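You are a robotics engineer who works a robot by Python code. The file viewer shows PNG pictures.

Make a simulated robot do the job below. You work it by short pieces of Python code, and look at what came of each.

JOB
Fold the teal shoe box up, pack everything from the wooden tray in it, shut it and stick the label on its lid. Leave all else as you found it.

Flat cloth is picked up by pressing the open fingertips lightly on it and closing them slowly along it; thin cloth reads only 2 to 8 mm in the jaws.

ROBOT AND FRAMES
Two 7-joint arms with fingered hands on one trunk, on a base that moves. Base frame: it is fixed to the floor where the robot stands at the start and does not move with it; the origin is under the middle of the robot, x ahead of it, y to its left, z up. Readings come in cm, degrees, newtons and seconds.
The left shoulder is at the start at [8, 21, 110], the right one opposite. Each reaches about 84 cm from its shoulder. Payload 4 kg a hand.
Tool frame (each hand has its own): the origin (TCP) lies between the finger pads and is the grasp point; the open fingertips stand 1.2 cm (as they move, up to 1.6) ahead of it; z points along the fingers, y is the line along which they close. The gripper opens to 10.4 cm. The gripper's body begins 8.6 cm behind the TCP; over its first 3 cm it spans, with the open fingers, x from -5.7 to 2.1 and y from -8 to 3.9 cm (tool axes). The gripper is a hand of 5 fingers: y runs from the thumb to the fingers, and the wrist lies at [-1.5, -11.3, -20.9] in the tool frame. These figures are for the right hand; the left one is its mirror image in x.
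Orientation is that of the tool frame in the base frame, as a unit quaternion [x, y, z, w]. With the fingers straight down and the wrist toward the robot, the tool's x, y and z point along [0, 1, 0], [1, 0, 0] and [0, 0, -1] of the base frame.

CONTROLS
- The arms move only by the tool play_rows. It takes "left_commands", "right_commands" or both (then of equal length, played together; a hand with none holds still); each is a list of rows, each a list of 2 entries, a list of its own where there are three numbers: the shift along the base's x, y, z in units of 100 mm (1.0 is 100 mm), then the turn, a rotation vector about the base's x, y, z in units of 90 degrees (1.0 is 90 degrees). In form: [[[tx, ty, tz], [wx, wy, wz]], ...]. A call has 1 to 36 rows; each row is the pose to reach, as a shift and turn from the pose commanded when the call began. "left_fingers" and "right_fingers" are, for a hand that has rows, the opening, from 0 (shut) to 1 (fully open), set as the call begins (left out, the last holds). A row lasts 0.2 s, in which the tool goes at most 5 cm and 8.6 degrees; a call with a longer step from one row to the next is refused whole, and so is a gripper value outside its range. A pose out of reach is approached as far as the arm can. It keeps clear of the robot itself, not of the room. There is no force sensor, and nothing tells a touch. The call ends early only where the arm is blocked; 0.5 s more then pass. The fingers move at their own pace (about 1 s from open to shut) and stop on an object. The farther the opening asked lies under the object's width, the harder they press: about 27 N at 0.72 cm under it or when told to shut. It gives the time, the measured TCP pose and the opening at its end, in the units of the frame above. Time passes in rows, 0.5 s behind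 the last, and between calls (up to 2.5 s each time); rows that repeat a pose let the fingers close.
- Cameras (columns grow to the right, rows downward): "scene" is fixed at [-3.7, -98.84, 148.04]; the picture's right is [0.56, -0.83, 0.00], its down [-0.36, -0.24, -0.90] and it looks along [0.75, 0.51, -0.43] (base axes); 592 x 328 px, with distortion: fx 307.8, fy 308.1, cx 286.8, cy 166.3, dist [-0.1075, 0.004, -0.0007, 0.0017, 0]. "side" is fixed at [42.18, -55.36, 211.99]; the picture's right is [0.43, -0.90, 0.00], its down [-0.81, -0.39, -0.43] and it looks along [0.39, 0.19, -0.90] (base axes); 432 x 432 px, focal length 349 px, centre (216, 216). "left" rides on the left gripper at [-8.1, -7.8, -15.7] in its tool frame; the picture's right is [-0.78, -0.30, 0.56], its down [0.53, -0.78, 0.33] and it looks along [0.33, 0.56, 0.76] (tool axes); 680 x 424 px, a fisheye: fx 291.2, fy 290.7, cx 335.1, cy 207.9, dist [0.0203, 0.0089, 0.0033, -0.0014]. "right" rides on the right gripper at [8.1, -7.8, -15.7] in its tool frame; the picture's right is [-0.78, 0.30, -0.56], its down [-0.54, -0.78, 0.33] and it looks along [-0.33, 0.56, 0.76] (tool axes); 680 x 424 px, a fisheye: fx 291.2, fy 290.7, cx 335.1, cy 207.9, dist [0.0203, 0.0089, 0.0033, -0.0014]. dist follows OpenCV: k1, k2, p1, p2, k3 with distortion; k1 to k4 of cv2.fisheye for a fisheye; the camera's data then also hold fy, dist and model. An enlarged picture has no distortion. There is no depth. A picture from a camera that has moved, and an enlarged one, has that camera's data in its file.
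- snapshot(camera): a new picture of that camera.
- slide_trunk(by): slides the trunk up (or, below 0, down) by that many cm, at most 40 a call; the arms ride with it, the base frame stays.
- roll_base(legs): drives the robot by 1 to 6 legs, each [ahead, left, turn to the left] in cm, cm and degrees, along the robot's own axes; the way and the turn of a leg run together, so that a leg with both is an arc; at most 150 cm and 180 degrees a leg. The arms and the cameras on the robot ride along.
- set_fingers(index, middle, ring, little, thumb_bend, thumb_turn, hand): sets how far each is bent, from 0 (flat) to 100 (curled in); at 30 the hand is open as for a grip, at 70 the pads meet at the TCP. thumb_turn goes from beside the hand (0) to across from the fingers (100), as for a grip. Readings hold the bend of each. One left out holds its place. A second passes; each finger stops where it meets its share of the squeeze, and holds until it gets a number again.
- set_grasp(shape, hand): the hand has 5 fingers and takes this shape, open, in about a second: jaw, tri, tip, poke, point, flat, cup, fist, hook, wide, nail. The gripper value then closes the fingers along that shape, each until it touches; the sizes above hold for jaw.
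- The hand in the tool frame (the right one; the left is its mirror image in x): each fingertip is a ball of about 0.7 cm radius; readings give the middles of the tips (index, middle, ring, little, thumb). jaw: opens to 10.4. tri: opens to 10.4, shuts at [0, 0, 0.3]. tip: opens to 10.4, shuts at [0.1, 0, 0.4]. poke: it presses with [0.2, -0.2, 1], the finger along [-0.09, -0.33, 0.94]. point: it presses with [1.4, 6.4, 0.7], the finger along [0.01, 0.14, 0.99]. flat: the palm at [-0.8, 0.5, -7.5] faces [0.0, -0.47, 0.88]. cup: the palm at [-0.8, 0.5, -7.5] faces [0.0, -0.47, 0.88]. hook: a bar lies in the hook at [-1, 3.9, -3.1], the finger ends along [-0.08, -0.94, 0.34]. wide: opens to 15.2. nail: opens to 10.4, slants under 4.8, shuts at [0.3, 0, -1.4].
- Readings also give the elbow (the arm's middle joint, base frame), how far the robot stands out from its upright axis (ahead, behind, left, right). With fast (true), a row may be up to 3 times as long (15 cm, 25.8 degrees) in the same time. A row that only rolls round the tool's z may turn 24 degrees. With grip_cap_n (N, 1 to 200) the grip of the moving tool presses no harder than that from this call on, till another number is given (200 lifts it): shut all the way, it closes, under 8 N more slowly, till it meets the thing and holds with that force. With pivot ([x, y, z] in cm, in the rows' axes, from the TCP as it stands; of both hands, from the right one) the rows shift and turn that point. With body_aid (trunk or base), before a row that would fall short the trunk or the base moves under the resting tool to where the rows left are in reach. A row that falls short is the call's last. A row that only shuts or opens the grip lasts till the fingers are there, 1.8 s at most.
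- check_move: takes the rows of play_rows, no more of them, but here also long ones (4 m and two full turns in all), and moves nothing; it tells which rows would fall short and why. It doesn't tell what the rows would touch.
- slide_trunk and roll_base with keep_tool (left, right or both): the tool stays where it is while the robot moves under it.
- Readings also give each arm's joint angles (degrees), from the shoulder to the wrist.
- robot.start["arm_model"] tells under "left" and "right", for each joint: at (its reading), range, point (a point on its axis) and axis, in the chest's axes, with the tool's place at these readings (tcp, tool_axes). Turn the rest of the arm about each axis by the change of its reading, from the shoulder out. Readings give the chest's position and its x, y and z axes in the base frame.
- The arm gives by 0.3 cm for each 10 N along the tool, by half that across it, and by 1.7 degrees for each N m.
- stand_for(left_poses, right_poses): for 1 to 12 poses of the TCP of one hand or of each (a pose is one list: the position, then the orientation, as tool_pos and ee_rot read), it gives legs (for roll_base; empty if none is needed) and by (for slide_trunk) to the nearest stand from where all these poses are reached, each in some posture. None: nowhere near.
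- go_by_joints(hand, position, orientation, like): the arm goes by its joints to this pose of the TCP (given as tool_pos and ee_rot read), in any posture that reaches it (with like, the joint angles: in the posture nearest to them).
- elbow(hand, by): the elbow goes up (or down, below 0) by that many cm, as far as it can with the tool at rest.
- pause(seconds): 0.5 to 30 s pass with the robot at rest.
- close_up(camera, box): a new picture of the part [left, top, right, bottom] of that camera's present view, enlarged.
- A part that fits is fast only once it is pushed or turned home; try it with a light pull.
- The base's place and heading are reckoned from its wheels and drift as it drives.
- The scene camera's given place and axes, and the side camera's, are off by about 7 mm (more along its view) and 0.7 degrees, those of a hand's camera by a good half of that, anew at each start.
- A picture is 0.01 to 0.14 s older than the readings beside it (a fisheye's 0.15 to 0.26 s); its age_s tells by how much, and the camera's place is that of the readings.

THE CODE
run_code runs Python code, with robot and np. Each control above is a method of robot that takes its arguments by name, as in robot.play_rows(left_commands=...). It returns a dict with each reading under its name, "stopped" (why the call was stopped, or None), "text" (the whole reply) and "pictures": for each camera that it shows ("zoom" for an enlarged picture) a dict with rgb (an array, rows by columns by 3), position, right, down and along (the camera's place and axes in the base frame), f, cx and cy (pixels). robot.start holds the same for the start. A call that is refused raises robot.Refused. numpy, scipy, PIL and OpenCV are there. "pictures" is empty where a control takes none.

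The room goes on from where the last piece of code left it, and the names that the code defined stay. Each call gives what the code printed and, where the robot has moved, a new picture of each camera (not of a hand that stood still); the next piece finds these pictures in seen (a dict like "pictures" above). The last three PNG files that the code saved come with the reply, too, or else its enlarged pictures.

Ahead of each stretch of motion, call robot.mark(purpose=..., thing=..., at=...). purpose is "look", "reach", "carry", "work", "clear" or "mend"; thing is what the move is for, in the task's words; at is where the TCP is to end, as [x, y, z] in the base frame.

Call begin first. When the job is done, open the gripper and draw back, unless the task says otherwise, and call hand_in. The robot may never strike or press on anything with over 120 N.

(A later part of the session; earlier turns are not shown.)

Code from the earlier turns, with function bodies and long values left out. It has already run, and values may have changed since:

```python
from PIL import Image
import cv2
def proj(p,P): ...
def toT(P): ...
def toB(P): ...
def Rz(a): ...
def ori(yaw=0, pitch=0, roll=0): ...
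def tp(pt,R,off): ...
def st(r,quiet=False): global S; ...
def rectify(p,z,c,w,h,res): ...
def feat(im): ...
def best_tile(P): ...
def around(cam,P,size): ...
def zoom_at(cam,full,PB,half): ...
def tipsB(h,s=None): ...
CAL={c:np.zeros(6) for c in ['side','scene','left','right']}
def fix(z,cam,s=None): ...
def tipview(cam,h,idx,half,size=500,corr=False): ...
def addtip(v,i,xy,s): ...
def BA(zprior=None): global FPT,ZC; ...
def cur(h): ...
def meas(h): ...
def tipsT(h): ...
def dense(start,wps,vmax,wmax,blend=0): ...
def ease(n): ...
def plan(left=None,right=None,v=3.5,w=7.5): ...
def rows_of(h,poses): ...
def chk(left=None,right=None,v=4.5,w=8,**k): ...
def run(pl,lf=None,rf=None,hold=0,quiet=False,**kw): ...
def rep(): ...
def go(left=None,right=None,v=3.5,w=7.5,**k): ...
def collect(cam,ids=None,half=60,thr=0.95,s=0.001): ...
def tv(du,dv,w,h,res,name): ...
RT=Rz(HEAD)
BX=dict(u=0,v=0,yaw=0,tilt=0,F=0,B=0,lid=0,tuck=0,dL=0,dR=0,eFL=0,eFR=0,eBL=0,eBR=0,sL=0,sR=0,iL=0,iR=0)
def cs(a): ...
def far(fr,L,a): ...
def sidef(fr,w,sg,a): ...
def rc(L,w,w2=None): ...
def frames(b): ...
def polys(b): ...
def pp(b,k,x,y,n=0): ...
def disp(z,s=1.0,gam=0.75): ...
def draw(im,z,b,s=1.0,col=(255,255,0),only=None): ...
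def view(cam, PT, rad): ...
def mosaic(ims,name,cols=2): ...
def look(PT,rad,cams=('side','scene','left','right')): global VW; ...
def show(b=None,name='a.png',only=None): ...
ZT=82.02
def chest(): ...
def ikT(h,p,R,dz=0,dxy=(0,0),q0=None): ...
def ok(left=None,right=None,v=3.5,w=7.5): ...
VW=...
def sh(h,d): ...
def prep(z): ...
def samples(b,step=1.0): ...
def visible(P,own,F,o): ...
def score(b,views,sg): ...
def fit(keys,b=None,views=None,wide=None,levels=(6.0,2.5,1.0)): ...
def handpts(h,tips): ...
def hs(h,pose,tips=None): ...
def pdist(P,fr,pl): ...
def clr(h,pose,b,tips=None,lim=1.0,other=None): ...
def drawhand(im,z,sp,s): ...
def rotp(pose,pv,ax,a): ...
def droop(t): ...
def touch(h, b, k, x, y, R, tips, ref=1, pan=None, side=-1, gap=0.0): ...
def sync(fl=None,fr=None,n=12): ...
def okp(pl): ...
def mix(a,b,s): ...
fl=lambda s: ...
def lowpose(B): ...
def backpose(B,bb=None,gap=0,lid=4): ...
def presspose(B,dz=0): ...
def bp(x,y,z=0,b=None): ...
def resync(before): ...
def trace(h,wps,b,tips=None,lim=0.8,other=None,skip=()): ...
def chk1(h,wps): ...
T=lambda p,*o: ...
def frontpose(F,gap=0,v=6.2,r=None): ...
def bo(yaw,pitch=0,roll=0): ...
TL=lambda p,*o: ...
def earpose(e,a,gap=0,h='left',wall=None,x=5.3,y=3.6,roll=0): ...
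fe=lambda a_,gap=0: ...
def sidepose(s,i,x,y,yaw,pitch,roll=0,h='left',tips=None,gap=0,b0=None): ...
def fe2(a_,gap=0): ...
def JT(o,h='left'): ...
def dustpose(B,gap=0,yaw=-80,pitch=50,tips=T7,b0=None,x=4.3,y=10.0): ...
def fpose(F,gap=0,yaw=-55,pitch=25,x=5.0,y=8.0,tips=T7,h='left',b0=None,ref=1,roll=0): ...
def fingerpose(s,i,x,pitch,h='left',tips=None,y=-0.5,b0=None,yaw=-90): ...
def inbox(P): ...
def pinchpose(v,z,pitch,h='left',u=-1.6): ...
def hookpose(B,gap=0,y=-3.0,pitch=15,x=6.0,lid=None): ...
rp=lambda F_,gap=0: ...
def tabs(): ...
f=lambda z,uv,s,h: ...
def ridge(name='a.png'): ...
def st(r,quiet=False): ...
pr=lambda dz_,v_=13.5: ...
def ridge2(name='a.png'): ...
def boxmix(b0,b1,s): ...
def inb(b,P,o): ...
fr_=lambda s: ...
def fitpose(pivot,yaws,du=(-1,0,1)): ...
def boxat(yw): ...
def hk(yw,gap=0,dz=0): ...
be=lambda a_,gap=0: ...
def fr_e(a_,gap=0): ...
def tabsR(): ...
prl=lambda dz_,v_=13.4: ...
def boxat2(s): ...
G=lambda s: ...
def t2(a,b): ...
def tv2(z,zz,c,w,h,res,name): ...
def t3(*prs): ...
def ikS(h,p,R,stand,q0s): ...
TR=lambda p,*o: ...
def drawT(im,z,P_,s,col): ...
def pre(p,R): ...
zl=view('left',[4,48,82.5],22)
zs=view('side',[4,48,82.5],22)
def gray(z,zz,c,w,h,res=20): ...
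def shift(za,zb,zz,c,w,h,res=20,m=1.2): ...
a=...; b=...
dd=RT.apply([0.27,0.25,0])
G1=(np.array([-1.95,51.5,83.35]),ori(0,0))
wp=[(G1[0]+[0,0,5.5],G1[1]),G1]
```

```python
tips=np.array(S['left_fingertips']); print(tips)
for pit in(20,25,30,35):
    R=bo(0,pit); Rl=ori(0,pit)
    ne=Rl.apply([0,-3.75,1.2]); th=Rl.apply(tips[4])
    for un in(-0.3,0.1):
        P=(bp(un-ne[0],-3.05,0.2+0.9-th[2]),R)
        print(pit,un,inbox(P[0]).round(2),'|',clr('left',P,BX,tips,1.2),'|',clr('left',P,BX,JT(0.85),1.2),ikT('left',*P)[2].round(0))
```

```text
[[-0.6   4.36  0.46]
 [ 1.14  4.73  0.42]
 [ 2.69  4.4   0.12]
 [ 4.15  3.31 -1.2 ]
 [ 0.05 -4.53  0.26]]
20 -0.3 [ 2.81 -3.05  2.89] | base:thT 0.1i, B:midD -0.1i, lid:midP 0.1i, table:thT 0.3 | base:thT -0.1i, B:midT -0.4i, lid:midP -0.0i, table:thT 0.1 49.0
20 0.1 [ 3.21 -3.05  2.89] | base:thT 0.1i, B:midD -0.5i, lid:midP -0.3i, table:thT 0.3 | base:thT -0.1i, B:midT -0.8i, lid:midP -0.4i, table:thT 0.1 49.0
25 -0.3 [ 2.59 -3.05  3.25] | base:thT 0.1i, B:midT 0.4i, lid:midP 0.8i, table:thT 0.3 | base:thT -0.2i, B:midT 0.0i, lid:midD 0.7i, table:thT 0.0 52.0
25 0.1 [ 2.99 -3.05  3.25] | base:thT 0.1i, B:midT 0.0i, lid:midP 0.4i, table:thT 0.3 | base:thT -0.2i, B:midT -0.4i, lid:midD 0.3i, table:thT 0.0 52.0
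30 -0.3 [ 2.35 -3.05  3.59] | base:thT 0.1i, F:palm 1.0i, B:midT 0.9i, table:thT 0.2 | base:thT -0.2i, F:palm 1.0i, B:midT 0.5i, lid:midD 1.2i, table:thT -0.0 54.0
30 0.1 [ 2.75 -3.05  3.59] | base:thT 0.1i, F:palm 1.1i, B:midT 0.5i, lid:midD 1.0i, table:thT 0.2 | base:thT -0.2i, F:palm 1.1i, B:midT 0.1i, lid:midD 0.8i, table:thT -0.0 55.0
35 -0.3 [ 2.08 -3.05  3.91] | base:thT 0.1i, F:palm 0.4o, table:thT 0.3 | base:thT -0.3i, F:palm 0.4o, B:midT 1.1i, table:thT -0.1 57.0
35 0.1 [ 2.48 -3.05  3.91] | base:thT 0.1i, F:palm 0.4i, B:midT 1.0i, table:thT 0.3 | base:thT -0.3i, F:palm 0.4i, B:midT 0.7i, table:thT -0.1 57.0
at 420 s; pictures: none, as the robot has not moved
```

```python
PL1=(bp(2.65,-3.05,3.85),bo(0,30)); UP1=(bp(2.2,-3.05,13.2),bo(0,30))
wp=[(G1[0]+[0,0,4],G1[1]),(np.array([-1.2,44,94.5]),ori(-1,6)),(bp(0.8,22,15),bo(1,20)),(bp(1.8,2,15),bo(0,29)),UP1]
print(ok(left=wp)); trace('left',wp+[PL1],BX,tips,lim=0.8,other=hs('right',cur('right')))
print(clr('right',cur('right'),BX,None,5))
robot.mark(purpose='carry',thing='near slipper into the shoe box',at=[float(x) for x in toB(PL1[0])])
go(left=wp,v=3.5)
look(bp(2,0,9),17); show(BX)
```

```text
True
   l 36 / 38 B:midT 0.7i
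   l 37 / 38 base:thT 0.3i, B:midT 0.6i, table:thT 0.5

t 425.1
  left [ 2.58 -1.88 95.33] err [ 0.15 -0.07  0.11] [-0.  -0.5 -0.3] open 0.0 bend [ 69  71  71  71  70 100] q [-44  34   1  91 -45 -72  38] elb [-32.  20.  89.]
  right [-19.06 -26.02  97.02] err [0.02 0.04 0.06] [-0.  -0.1 -0. ] open 4.18 bend [ 54  54  54  54  53 100] q [  81   41  -39  116   75 -103  -28] elb [-48. -28.  91.]
at 425 s; pictures: scene, left, side, a.png
```

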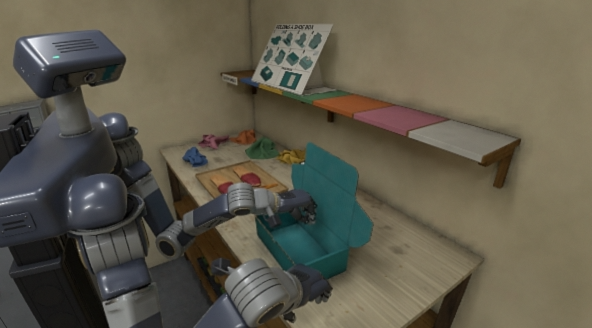

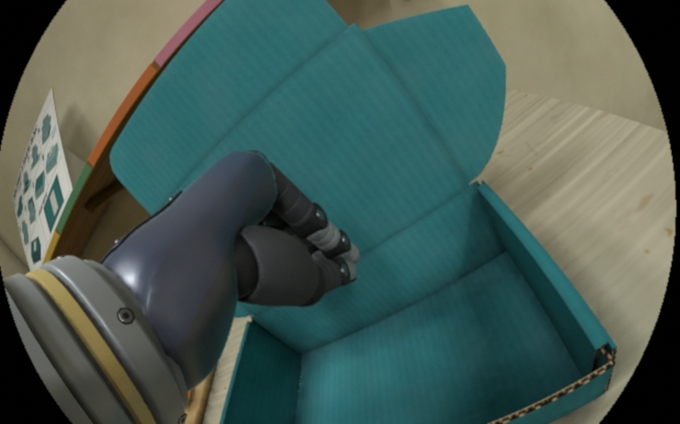

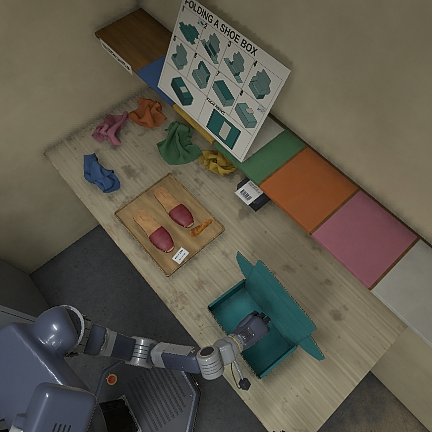

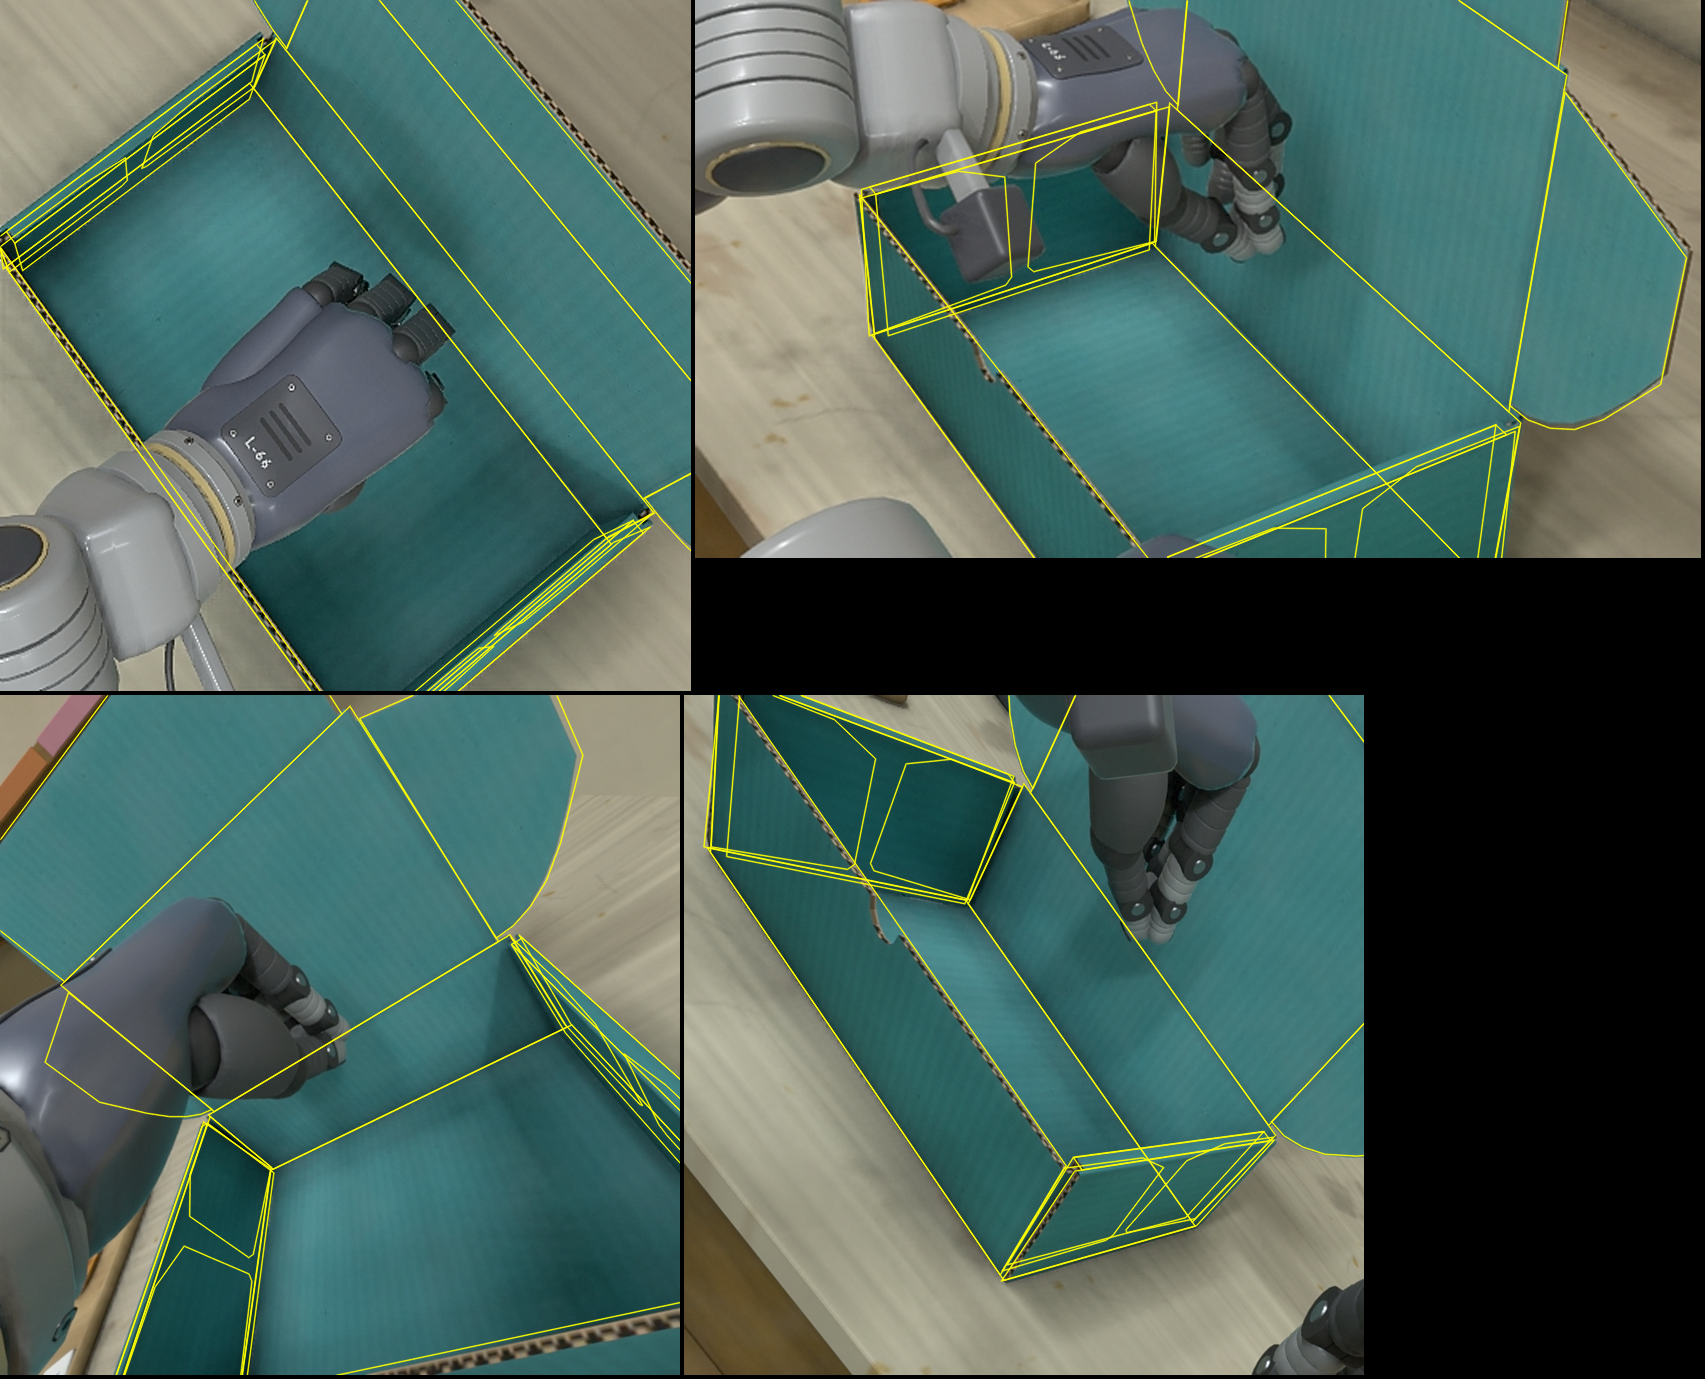

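```python
zs=view('side',[4,54,82.5],20); a=tv2(zs,83.0,(4,53),32,38,22,None)
z1=view('scene',[-2,54,83],9); z2=view('side',[-2,54,83],12)
mosaic([a,disp(z2,1.7)],'a.png'); Image.fromarray(disp(z1,2.4)).save('b.png')
```

```text
at 428 s; pictures: a.png, b.png
```

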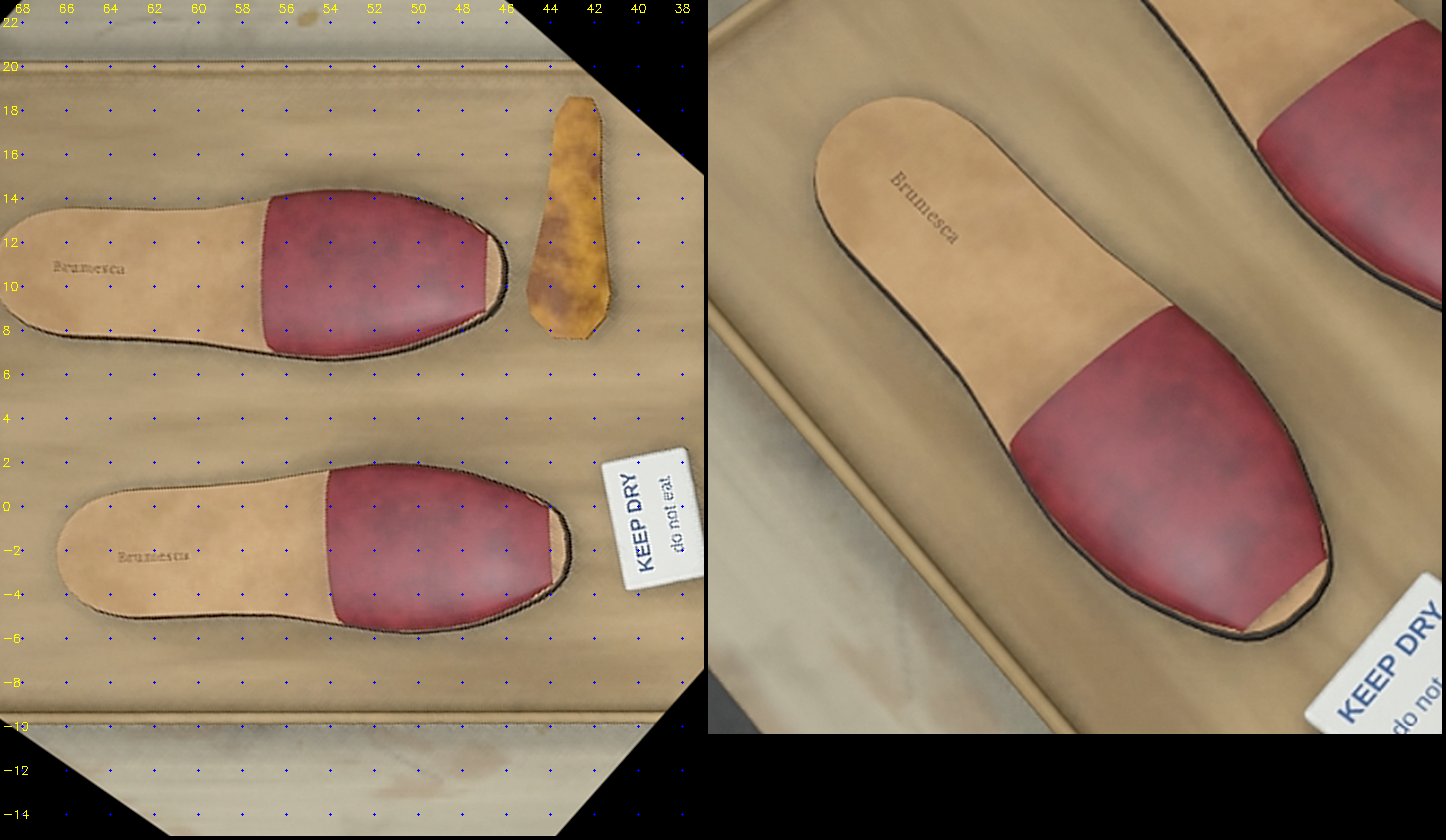

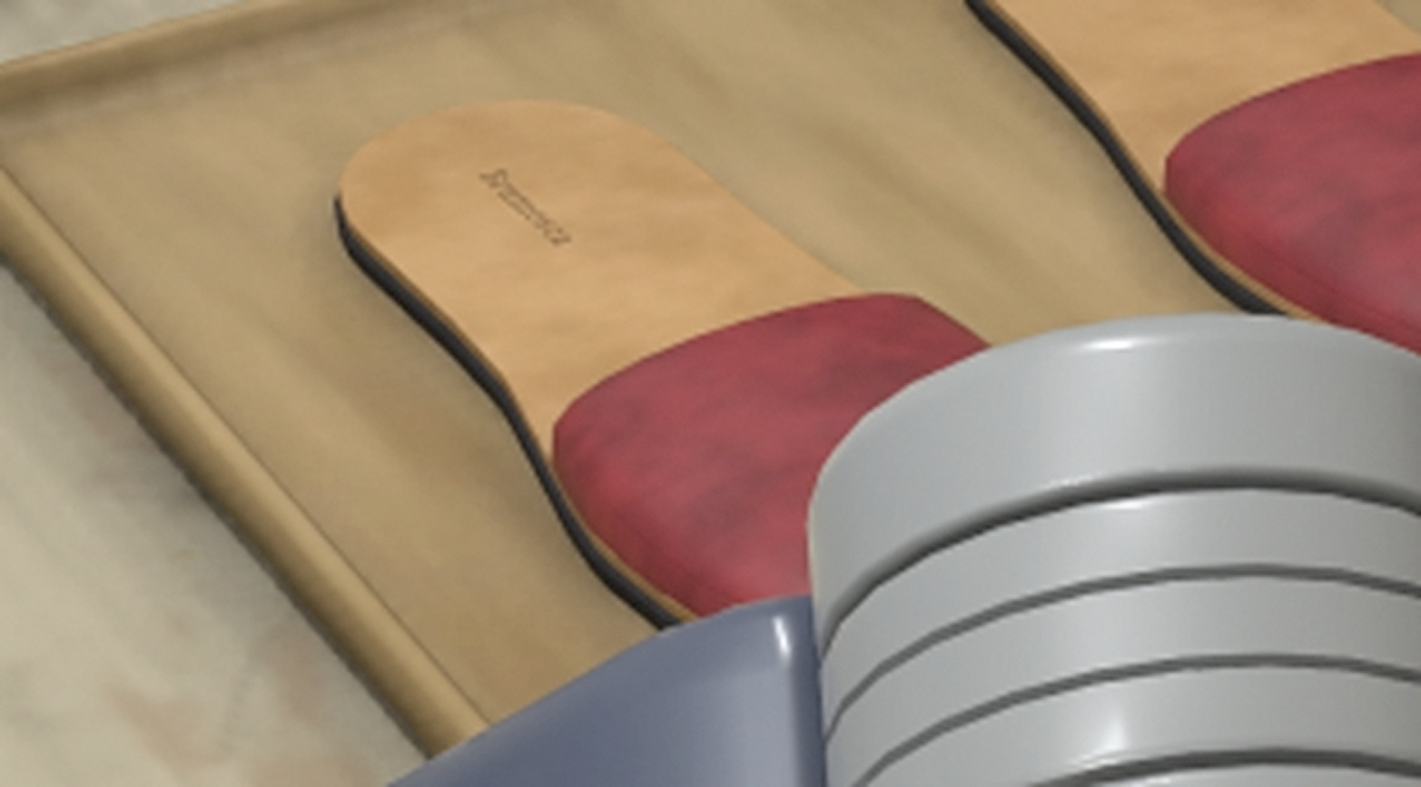

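```python
for ro in(-4,4):
    R=ori(0,-1.3,ro); print(ro,R.apply(JT(0.62))[:,2].round(2))
R=min([ori(0,-1.3,ro) for ro in(-4,4)],key=lambda R:R.apply(JT(0.62))[2,2])
G1=(np.array([-1.85,55.0,83.55]),R)
wp=[(bp(1.5,8,15),bo(0,24)),(np.array([-1.0,32,96]),ori(-1,10)),(G1[0]+[0,-3,8],R),(G1[0]+[0,0,3.5],R),G1]
print(ok(left=wp)); trace('left',wp,BX,JT(0.8),lim=0.8)
robot.mark(purpose='mend',thing='near slipper in the wooden tray',at=[float(x) for x in toB(G1[0])])
go(left=wp,v=3.8,lf=0.78)
print(tipsT('left'))
go(left=[G1],lf=0.0,grip_cap_n=25,hold=4)
print(tipsT('left'))
z=view('left',[-2,55,83],7); z2=view('scene',[-2,55,83],8); mosaic([disp(z),disp(z2,1.6)],'a.png')
```

```text
-4 [-0.37 -0.56 -0.28  0.98 -0.13]
4 [-0.46 -0.41  0.11  1.56 -0.13]
True
   l 33 / 34 table:midT 0.2
t 433.7
  left [-1.96 54.96 83.81] err [-0.11 -0.04  0.26] [-0.  -0.5 -0.2] open 8.27 bend [39 39 39 39 37 99] q [ 24  36  38  89   9 -98 -48] elb [-25.  35.  90.]
  right [-18.99 -26.05  97.06] err [0.08 0.01 0.1 ] [-0.  -0.1 -0. ] open 4.18 bend [ 54  54  54  54  53 100] q [  81   41  -39  116   75 -103  -28] elb [-49. -28.  91.]
[[ 2.75 54.32 83.38]
 [ 2.81 56.   83.34]
 [ 2.87 57.69 83.53]
 [ 3.   59.32 84.89]
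 [-6.86 54.93 83.54]]
t 436.2
  left [-1.9  54.94 83.83] err [-0.05 -0.06  0.28] [ 0.1 -0.6 -0.2] open 6.03 bend [ 46  47  50  44  47 100] q [ 24  36  38  89   9 -98 -49] elb [-25.  35.  90.]
  right [-18.95 -26.04  97.04] err [0.12 0.02 0.08] [-0.  -0.1 -0. ] open 4.18 bend [ 54  54  54  54  53 100] q [  81   41  -39  116   75 -103  -28] elb [-49. -28.  91.]
[[ 1.87 54.33 83.42]
 [ 1.8  56.05 83.27]
 [ 1.42 57.69 83.61]
 [ 2.48 59.32 84.84]
 [-5.71 54.98 83.54]]
at 436 s; pictures: scene, left, side, a.png
```

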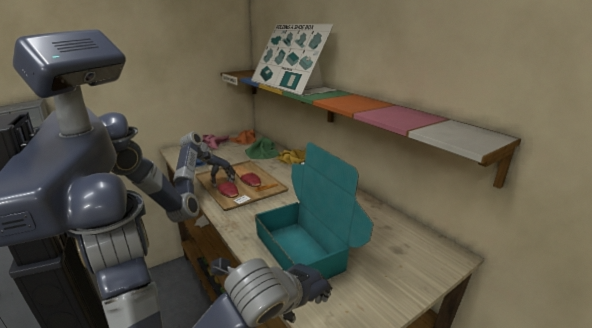

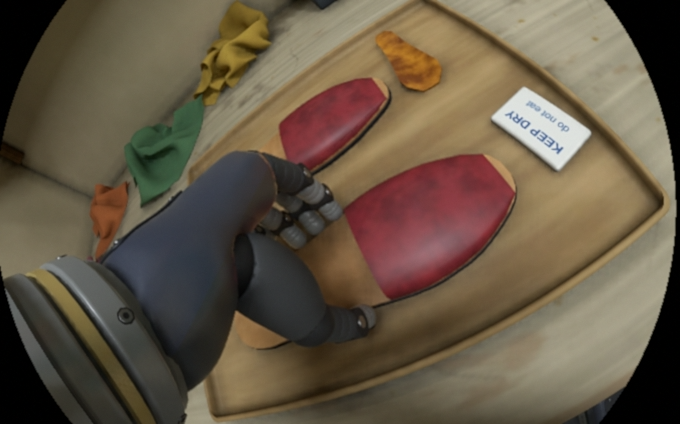

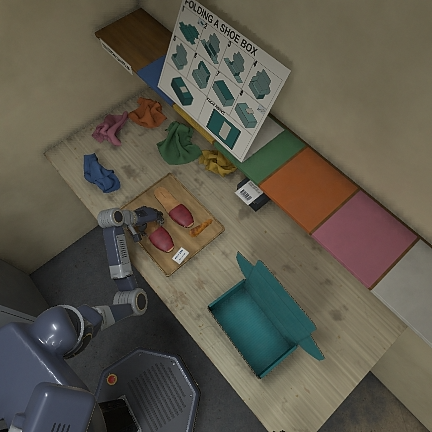

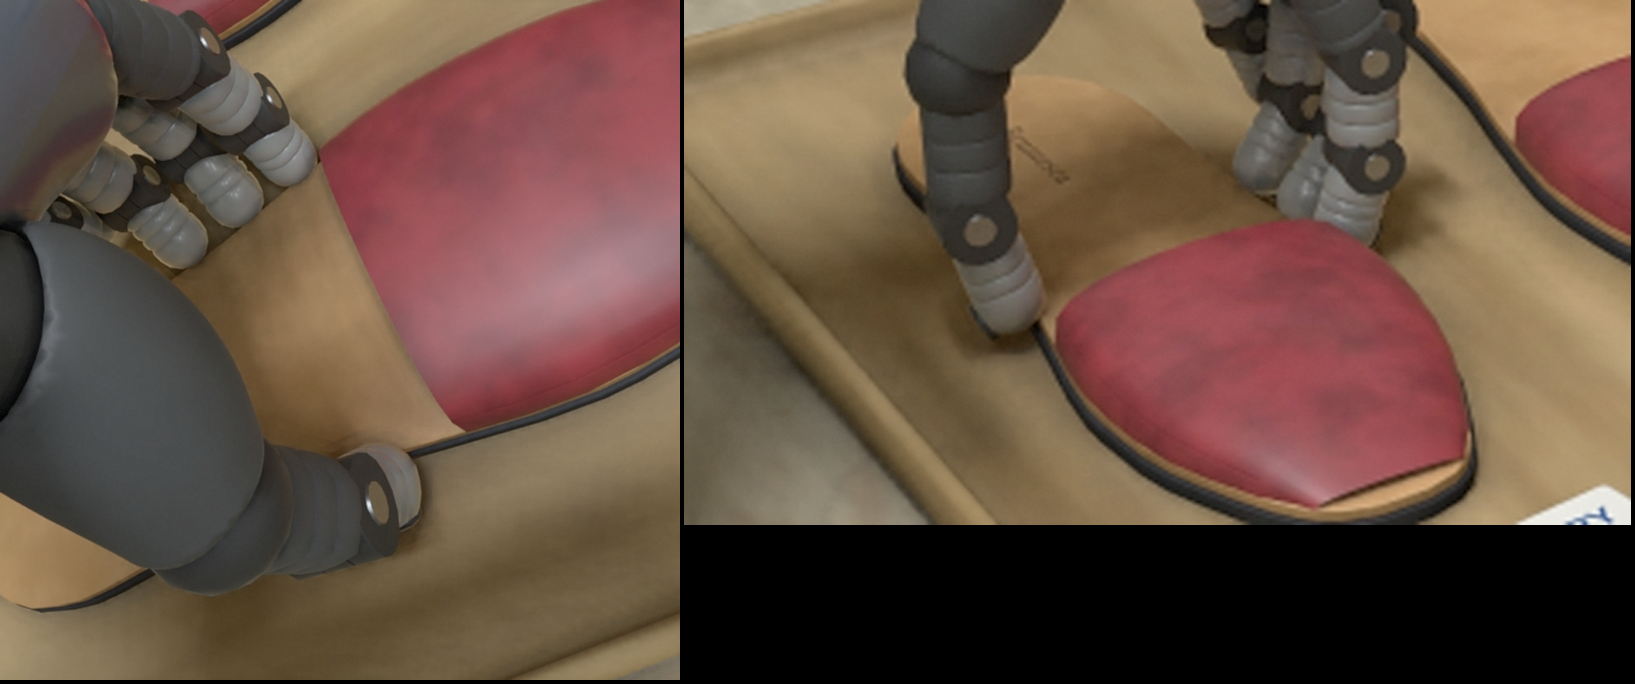

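```python
tp0=np.array(S['left_fingertips']); print(tp0)
from scipy.optimize import minimize
f=lambda x:np.var(ori(0,x[0],x[1]).apply(tp0[[0,1,4]])[:,2])
x=minimize(f,[0,0],method='Nelder-Mead').x; print(x)
R=ori(0,x[0]+0.2,x[1]); zt=R.apply(tp0[[0,1,4]])[:,2].mean()
G1=(np.array([-1.87,54.9,83.05-zt-0.1]),R); print(G1[0])
robot.mark(purpose='mend',thing='near slipper in the wooden tray',at=[float(x) for x in toB(G1[0])])
st(robot.set_grasp(shape='tri',hand='left'))
go(left=[G1],lf=0.0,grip_cap_n=20,hold=6)
print(tipsT('left')); print(S['left_fingertips'])
z=view('left',[-2,55,83],7); z2=view('scene',[-2,55,83],8); mosaic([disp(z),disp(z2,1.6)],'a.png')
```

```text
[[-0.57  3.78  0.4 ]
 [ 1.16  3.7   0.44]
 [ 2.77  3.31 -0.01]
 [ 4.32  4.35 -1.36]
 [ 0.04 -3.81  0.33]]
[0.64 1.35]
[-1.87 54.9  83.32]
t 437.1 stopped: None
  left T [-2.07 55.07 83.88] open 9.51 tri q [ 24  36  38  89   9 -98 -48] elb [-26.  35.  90.]
  right T [-18.99 -26.05  97.05] open 4.18 jaw q [  81   41  -39  116   75 -103  -28] elb [-49. -28.  91.]
t 439.0
  left [-1.92 54.97 83.58] err [-0.05  0.07  0.26] [ 0.   0.2 -0. ] open 7.38 bend [31 48 95 96 43 99] q [ 22  32  37  93   9 -94 -49] elb [-27.  34.  88.]
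  right [-18.94 -26.05  97.03] err [0.13 0.01 0.07] [-0.  -0.1 -0. ] open 4.18 bend [ 54  54  54  54  53 100] q [  81   41  -39  116   75 -103  -28] elb [-49. -28.  91.]
[[ 3.77 54.07 83.28]
 [ 1.54 55.88 83.28]
 [-2.69 57.28 89.09]
 [-2.78 58.45 89.85]
 [-6.41 54.99 83.25]]
[[-0.91, 5.69, 0.34], [0.9, 3.46, 0.36], [2.44, -0.71, -5.46], [3.62, -0.79, -6.19], [0.0, -4.49, 0.28]]
at 439 s; pictures: scene, left, side, a.png
```

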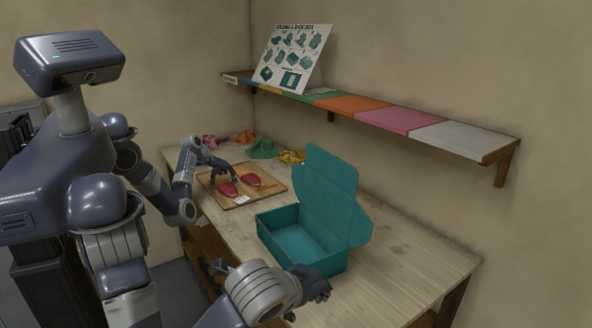

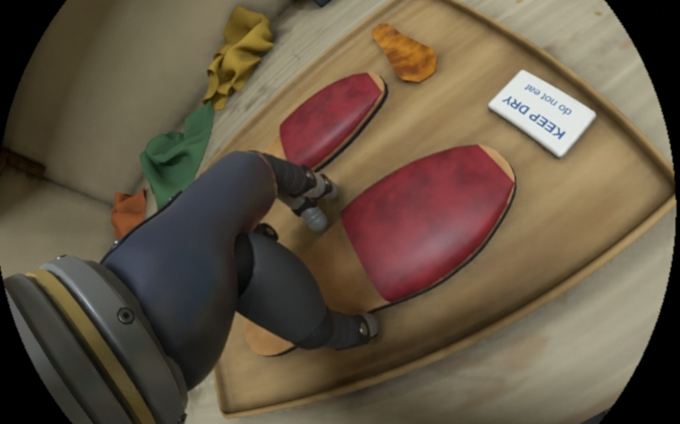

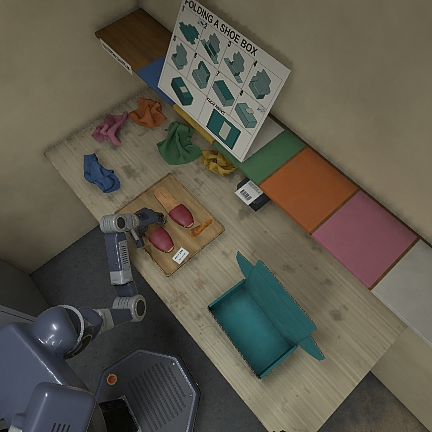

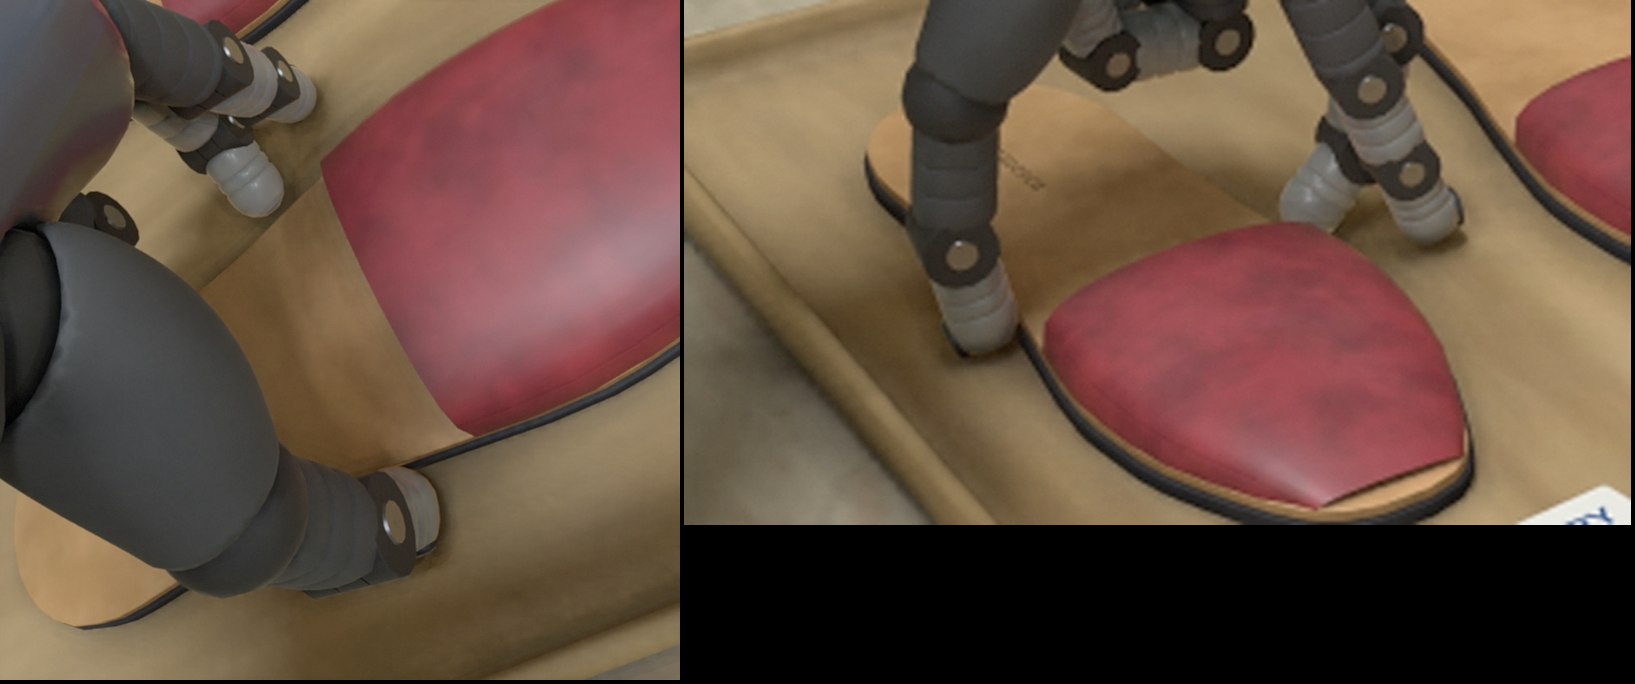

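```python
go(left=[sh('left',[0,0,0.17])],lf=0.0,hold=5)
print(tipsT('left')); print(S['left_fingertips'])
z=view('left',[-2,55,83],7); z2=view('scene',[-2,55,83],8); mosaic([disp(z),disp(z2,1.6)],'a.png')
```

```text
t 440.4
  left [-1.96 54.97 83.88] err [-0.09  0.07  0.39] [ 0.2 -0.2 -0. ] open 6.75 bend [ 37  51  99 100  46 100] q [ 22  32  37  93   9 -94 -49] elb [-27.  34.  88.]
  right [-18.95 -26.05  97.03] err [0.13 0.01 0.07] [-0.  -0.1 -0. ] open 4.18 bend [ 54  54  54  54  53 100] q [  81   41  -39  116   75 -103  -28] elb [-49. -28.  91.]
[[ 3.12 54.17 83.45]
 [ 1.33 55.88 83.53]
 [-2.64 57.27 90.06]
 [-2.75 58.42 90.69]
 [-6.04 55.1  83.56]]
[[-0.81, 5.07, 0.5], [0.9, 3.28, 0.43], [2.46, -0.58, -6.13], [3.63, -0.68, -6.73], [0.12, -4.09, 0.25]]
at 440 s; pictures: scene, left, side, a.png
```

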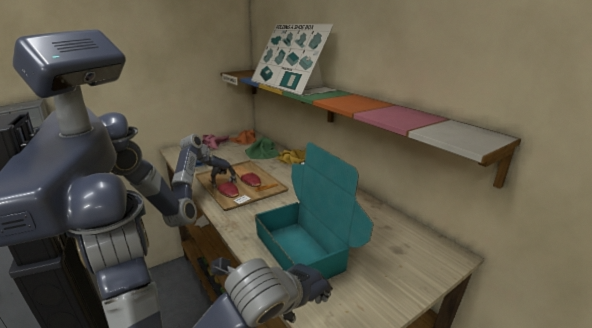

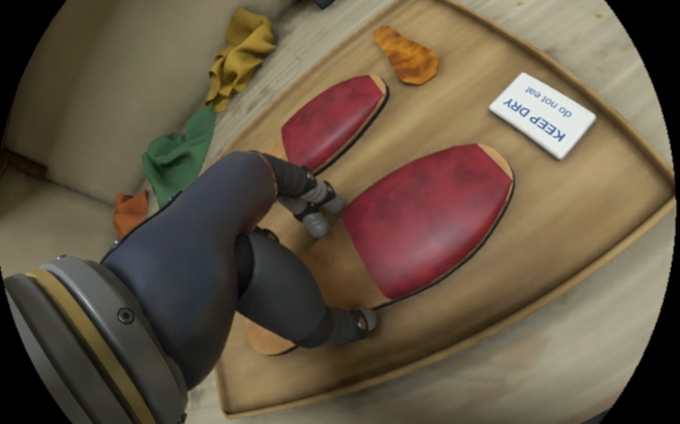

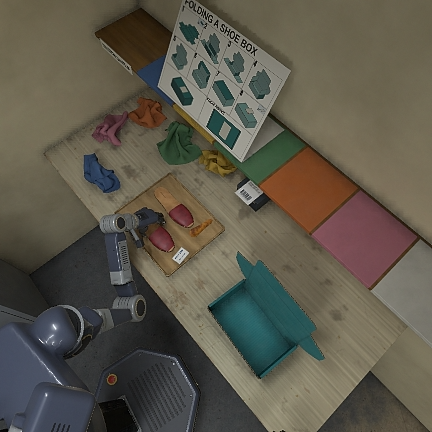

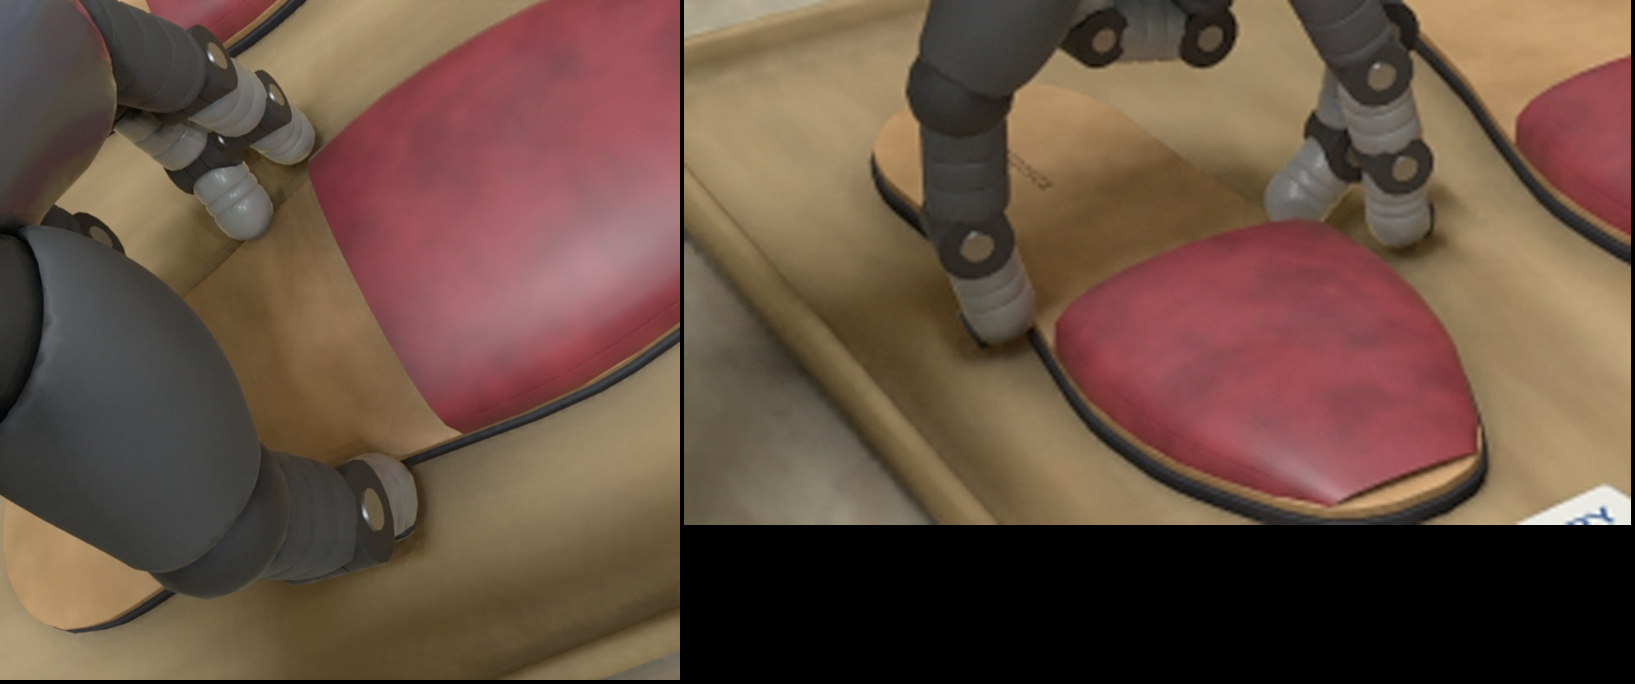

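```python
st(robot.set_fingers(index=70,hand='left')); print(tipsT('left'),S['left_bend'],S['left_opening'])
robot.mark(purpose='carry',thing='near slipper into the shoe box',at=[float(x) for x in toB(bp(2.8,0,3.5))])
go(left=[sh('left',[0,0,2.0])],v=0.7)
print(tipsT('left')); print(S['left_fingertips'])
z=view('left',[-2,55,84],9); z2=view('scene',[-2,55,84],9); mosaic([disp(z),disp(z2,1.6)],'a.png')
```

```text
t 441.5 stopped: None
  left T [-1.76 54.92 83.93] open 6.36 fingers q [ 22  32  37  93   9 -93 -49] elb [-27.  34.  88.]
  right T [-18.94 -26.05  97.04] open 4.18 jaw q [  81   41  -39  116   75 -103  -28] elb [-49. -28.  91.]
[[ 1.78 54.09 83.3 ]
 [ 1.53 55.83 83.59]
 [-2.42 57.33 90.04]
 [-2.54 58.37 90.54]
 [-5.97 54.9  83.54]] [46.0, 51.0, 98.0, 99.0, 45.0, 100.0] 6.36
t 443.1
  left [-1.86 54.89 85.51] err [ 0.01 -0.01  0.02] [-0.  -0.1 -0.1] open 4.36 bend [ 53  54  98  99  51 100] q [ 21  35  38  94   7 -97 -49] elb [-26.  34.  90.]
  right [-18.93 -25.82  97.1 ] err [0.14 0.24 0.14] [-0.1  0.1 -0. ] open 4.18 bend [ 54  54  54  54  53 100] q [  81   41  -39  116   75 -103  -28] elb [-49. -28.  91.]
[[ 0.7  54.12 84.82]
 [ 0.93 55.8  85.2 ]
 [-2.49 57.31 91.62]
 [-2.6  58.35 92.11]
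 [-5.08 54.86 85.18]]
[[-0.78, 2.55, 0.71], [0.91, 2.78, 0.37], [2.56, -0.54, -6.06], [3.61, -0.65, -6.53], [-0.05, -3.23, 0.28]]
at 443 s; pictures: scene, left, side, a.png
```

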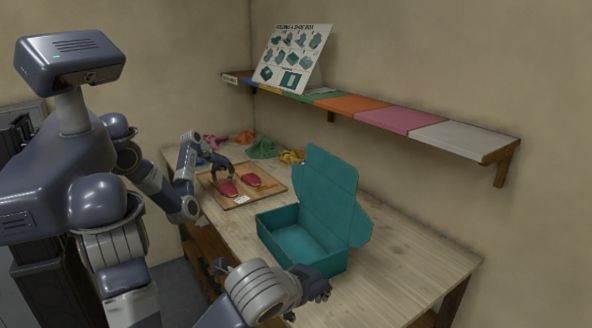

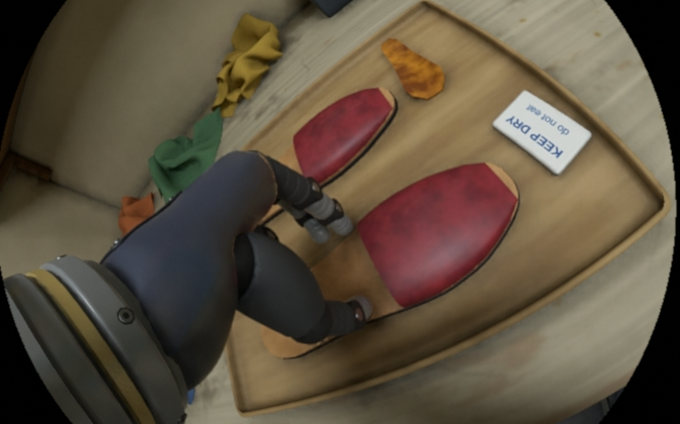

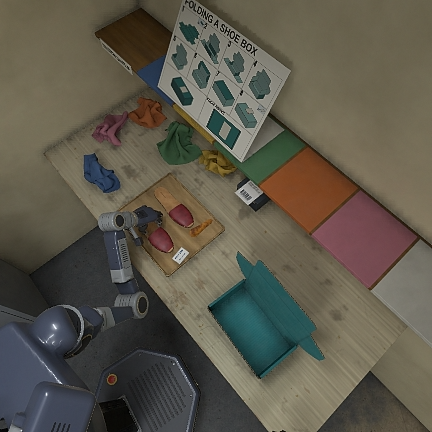

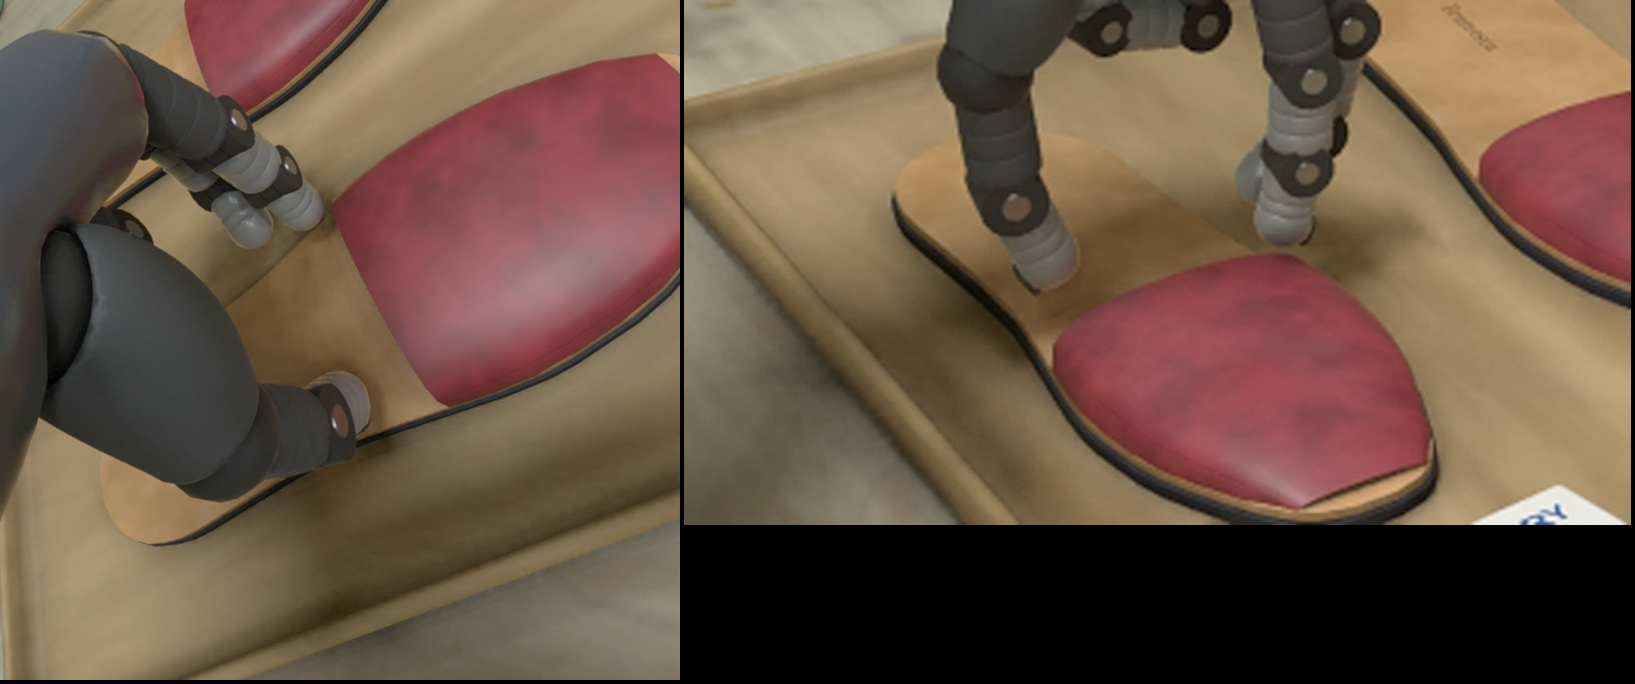

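```python
def plane_view(z,o,e1,e2,w,h,res,grid=0.5):
    a=(np.arange(int(w*res))/res-w/2); b=(h/2-np.arange(int(h*res))/res)
    P=np.array(o)[None,None]+a[None,:,None]*np.array(e1)+b[:,None,None]*np.array(e2)
    uv=proj(z,toB(P.reshape(-1,3))).reshape(len(b),len(a),2).astype(np.float32)
    im=cv2.remap(disp(z),uv[...,0],uv[...,1],cv2.INTER_CUBIC).copy()
    for x in np.arange(-w//2,w//2+1,grid):
        for y in np.arange(-h//2,h//2+1,grid):
            cv2.circle(im,(int((x+w/2)*res),int((h/2-y)*res)),2 if(x%1==0 and y%1==0) else 1,(0,255,255) if(x==0 or y==0) else (0,0,255),-1)
    return im
zsc=view('scene',[10.5,56.7,84],6); zle=view('left',[10.5,54,84],7); zsi=view('side',[10.5,56.7,84],10)
zsc2=view('scene',[-2,53.8,84],6); zle2=view('left',[-2,53.8,84],6)
ims=[plane_view(zsc,[10.5,56.6,84],[1,0,0],[0,0,1],10,6,70),plane_view(zsi,[10.5,56.6,84],[1,0,0],[0,0,1],10,6,70),
     plane_view(zsc,[6.75,53.5,84],[0,-1,0],[0,0,1],10,6,70),plane_view(zle,[6.75,53.5,84],[0,-1,0],[0,0,1],10,6,70)]
mosaic(ims,'a.png'); mosaic([disp(zsc,1.4),disp(zle)],'b.png'); print(S['left_fingertips'],S['left_bend'])
```

```text
[[-0.78, 2.55, 0.71], [0.91, 2.78, 0.37], [2.56, -0.54, -6.06], [3.61, -0.65, -6.53], [-0.05, -3.23, 0.28]] [53.0, 54.0, 98.0, 99.0, 51.0, 100.0]
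at 443 s; pictures: a.png, b.png
```

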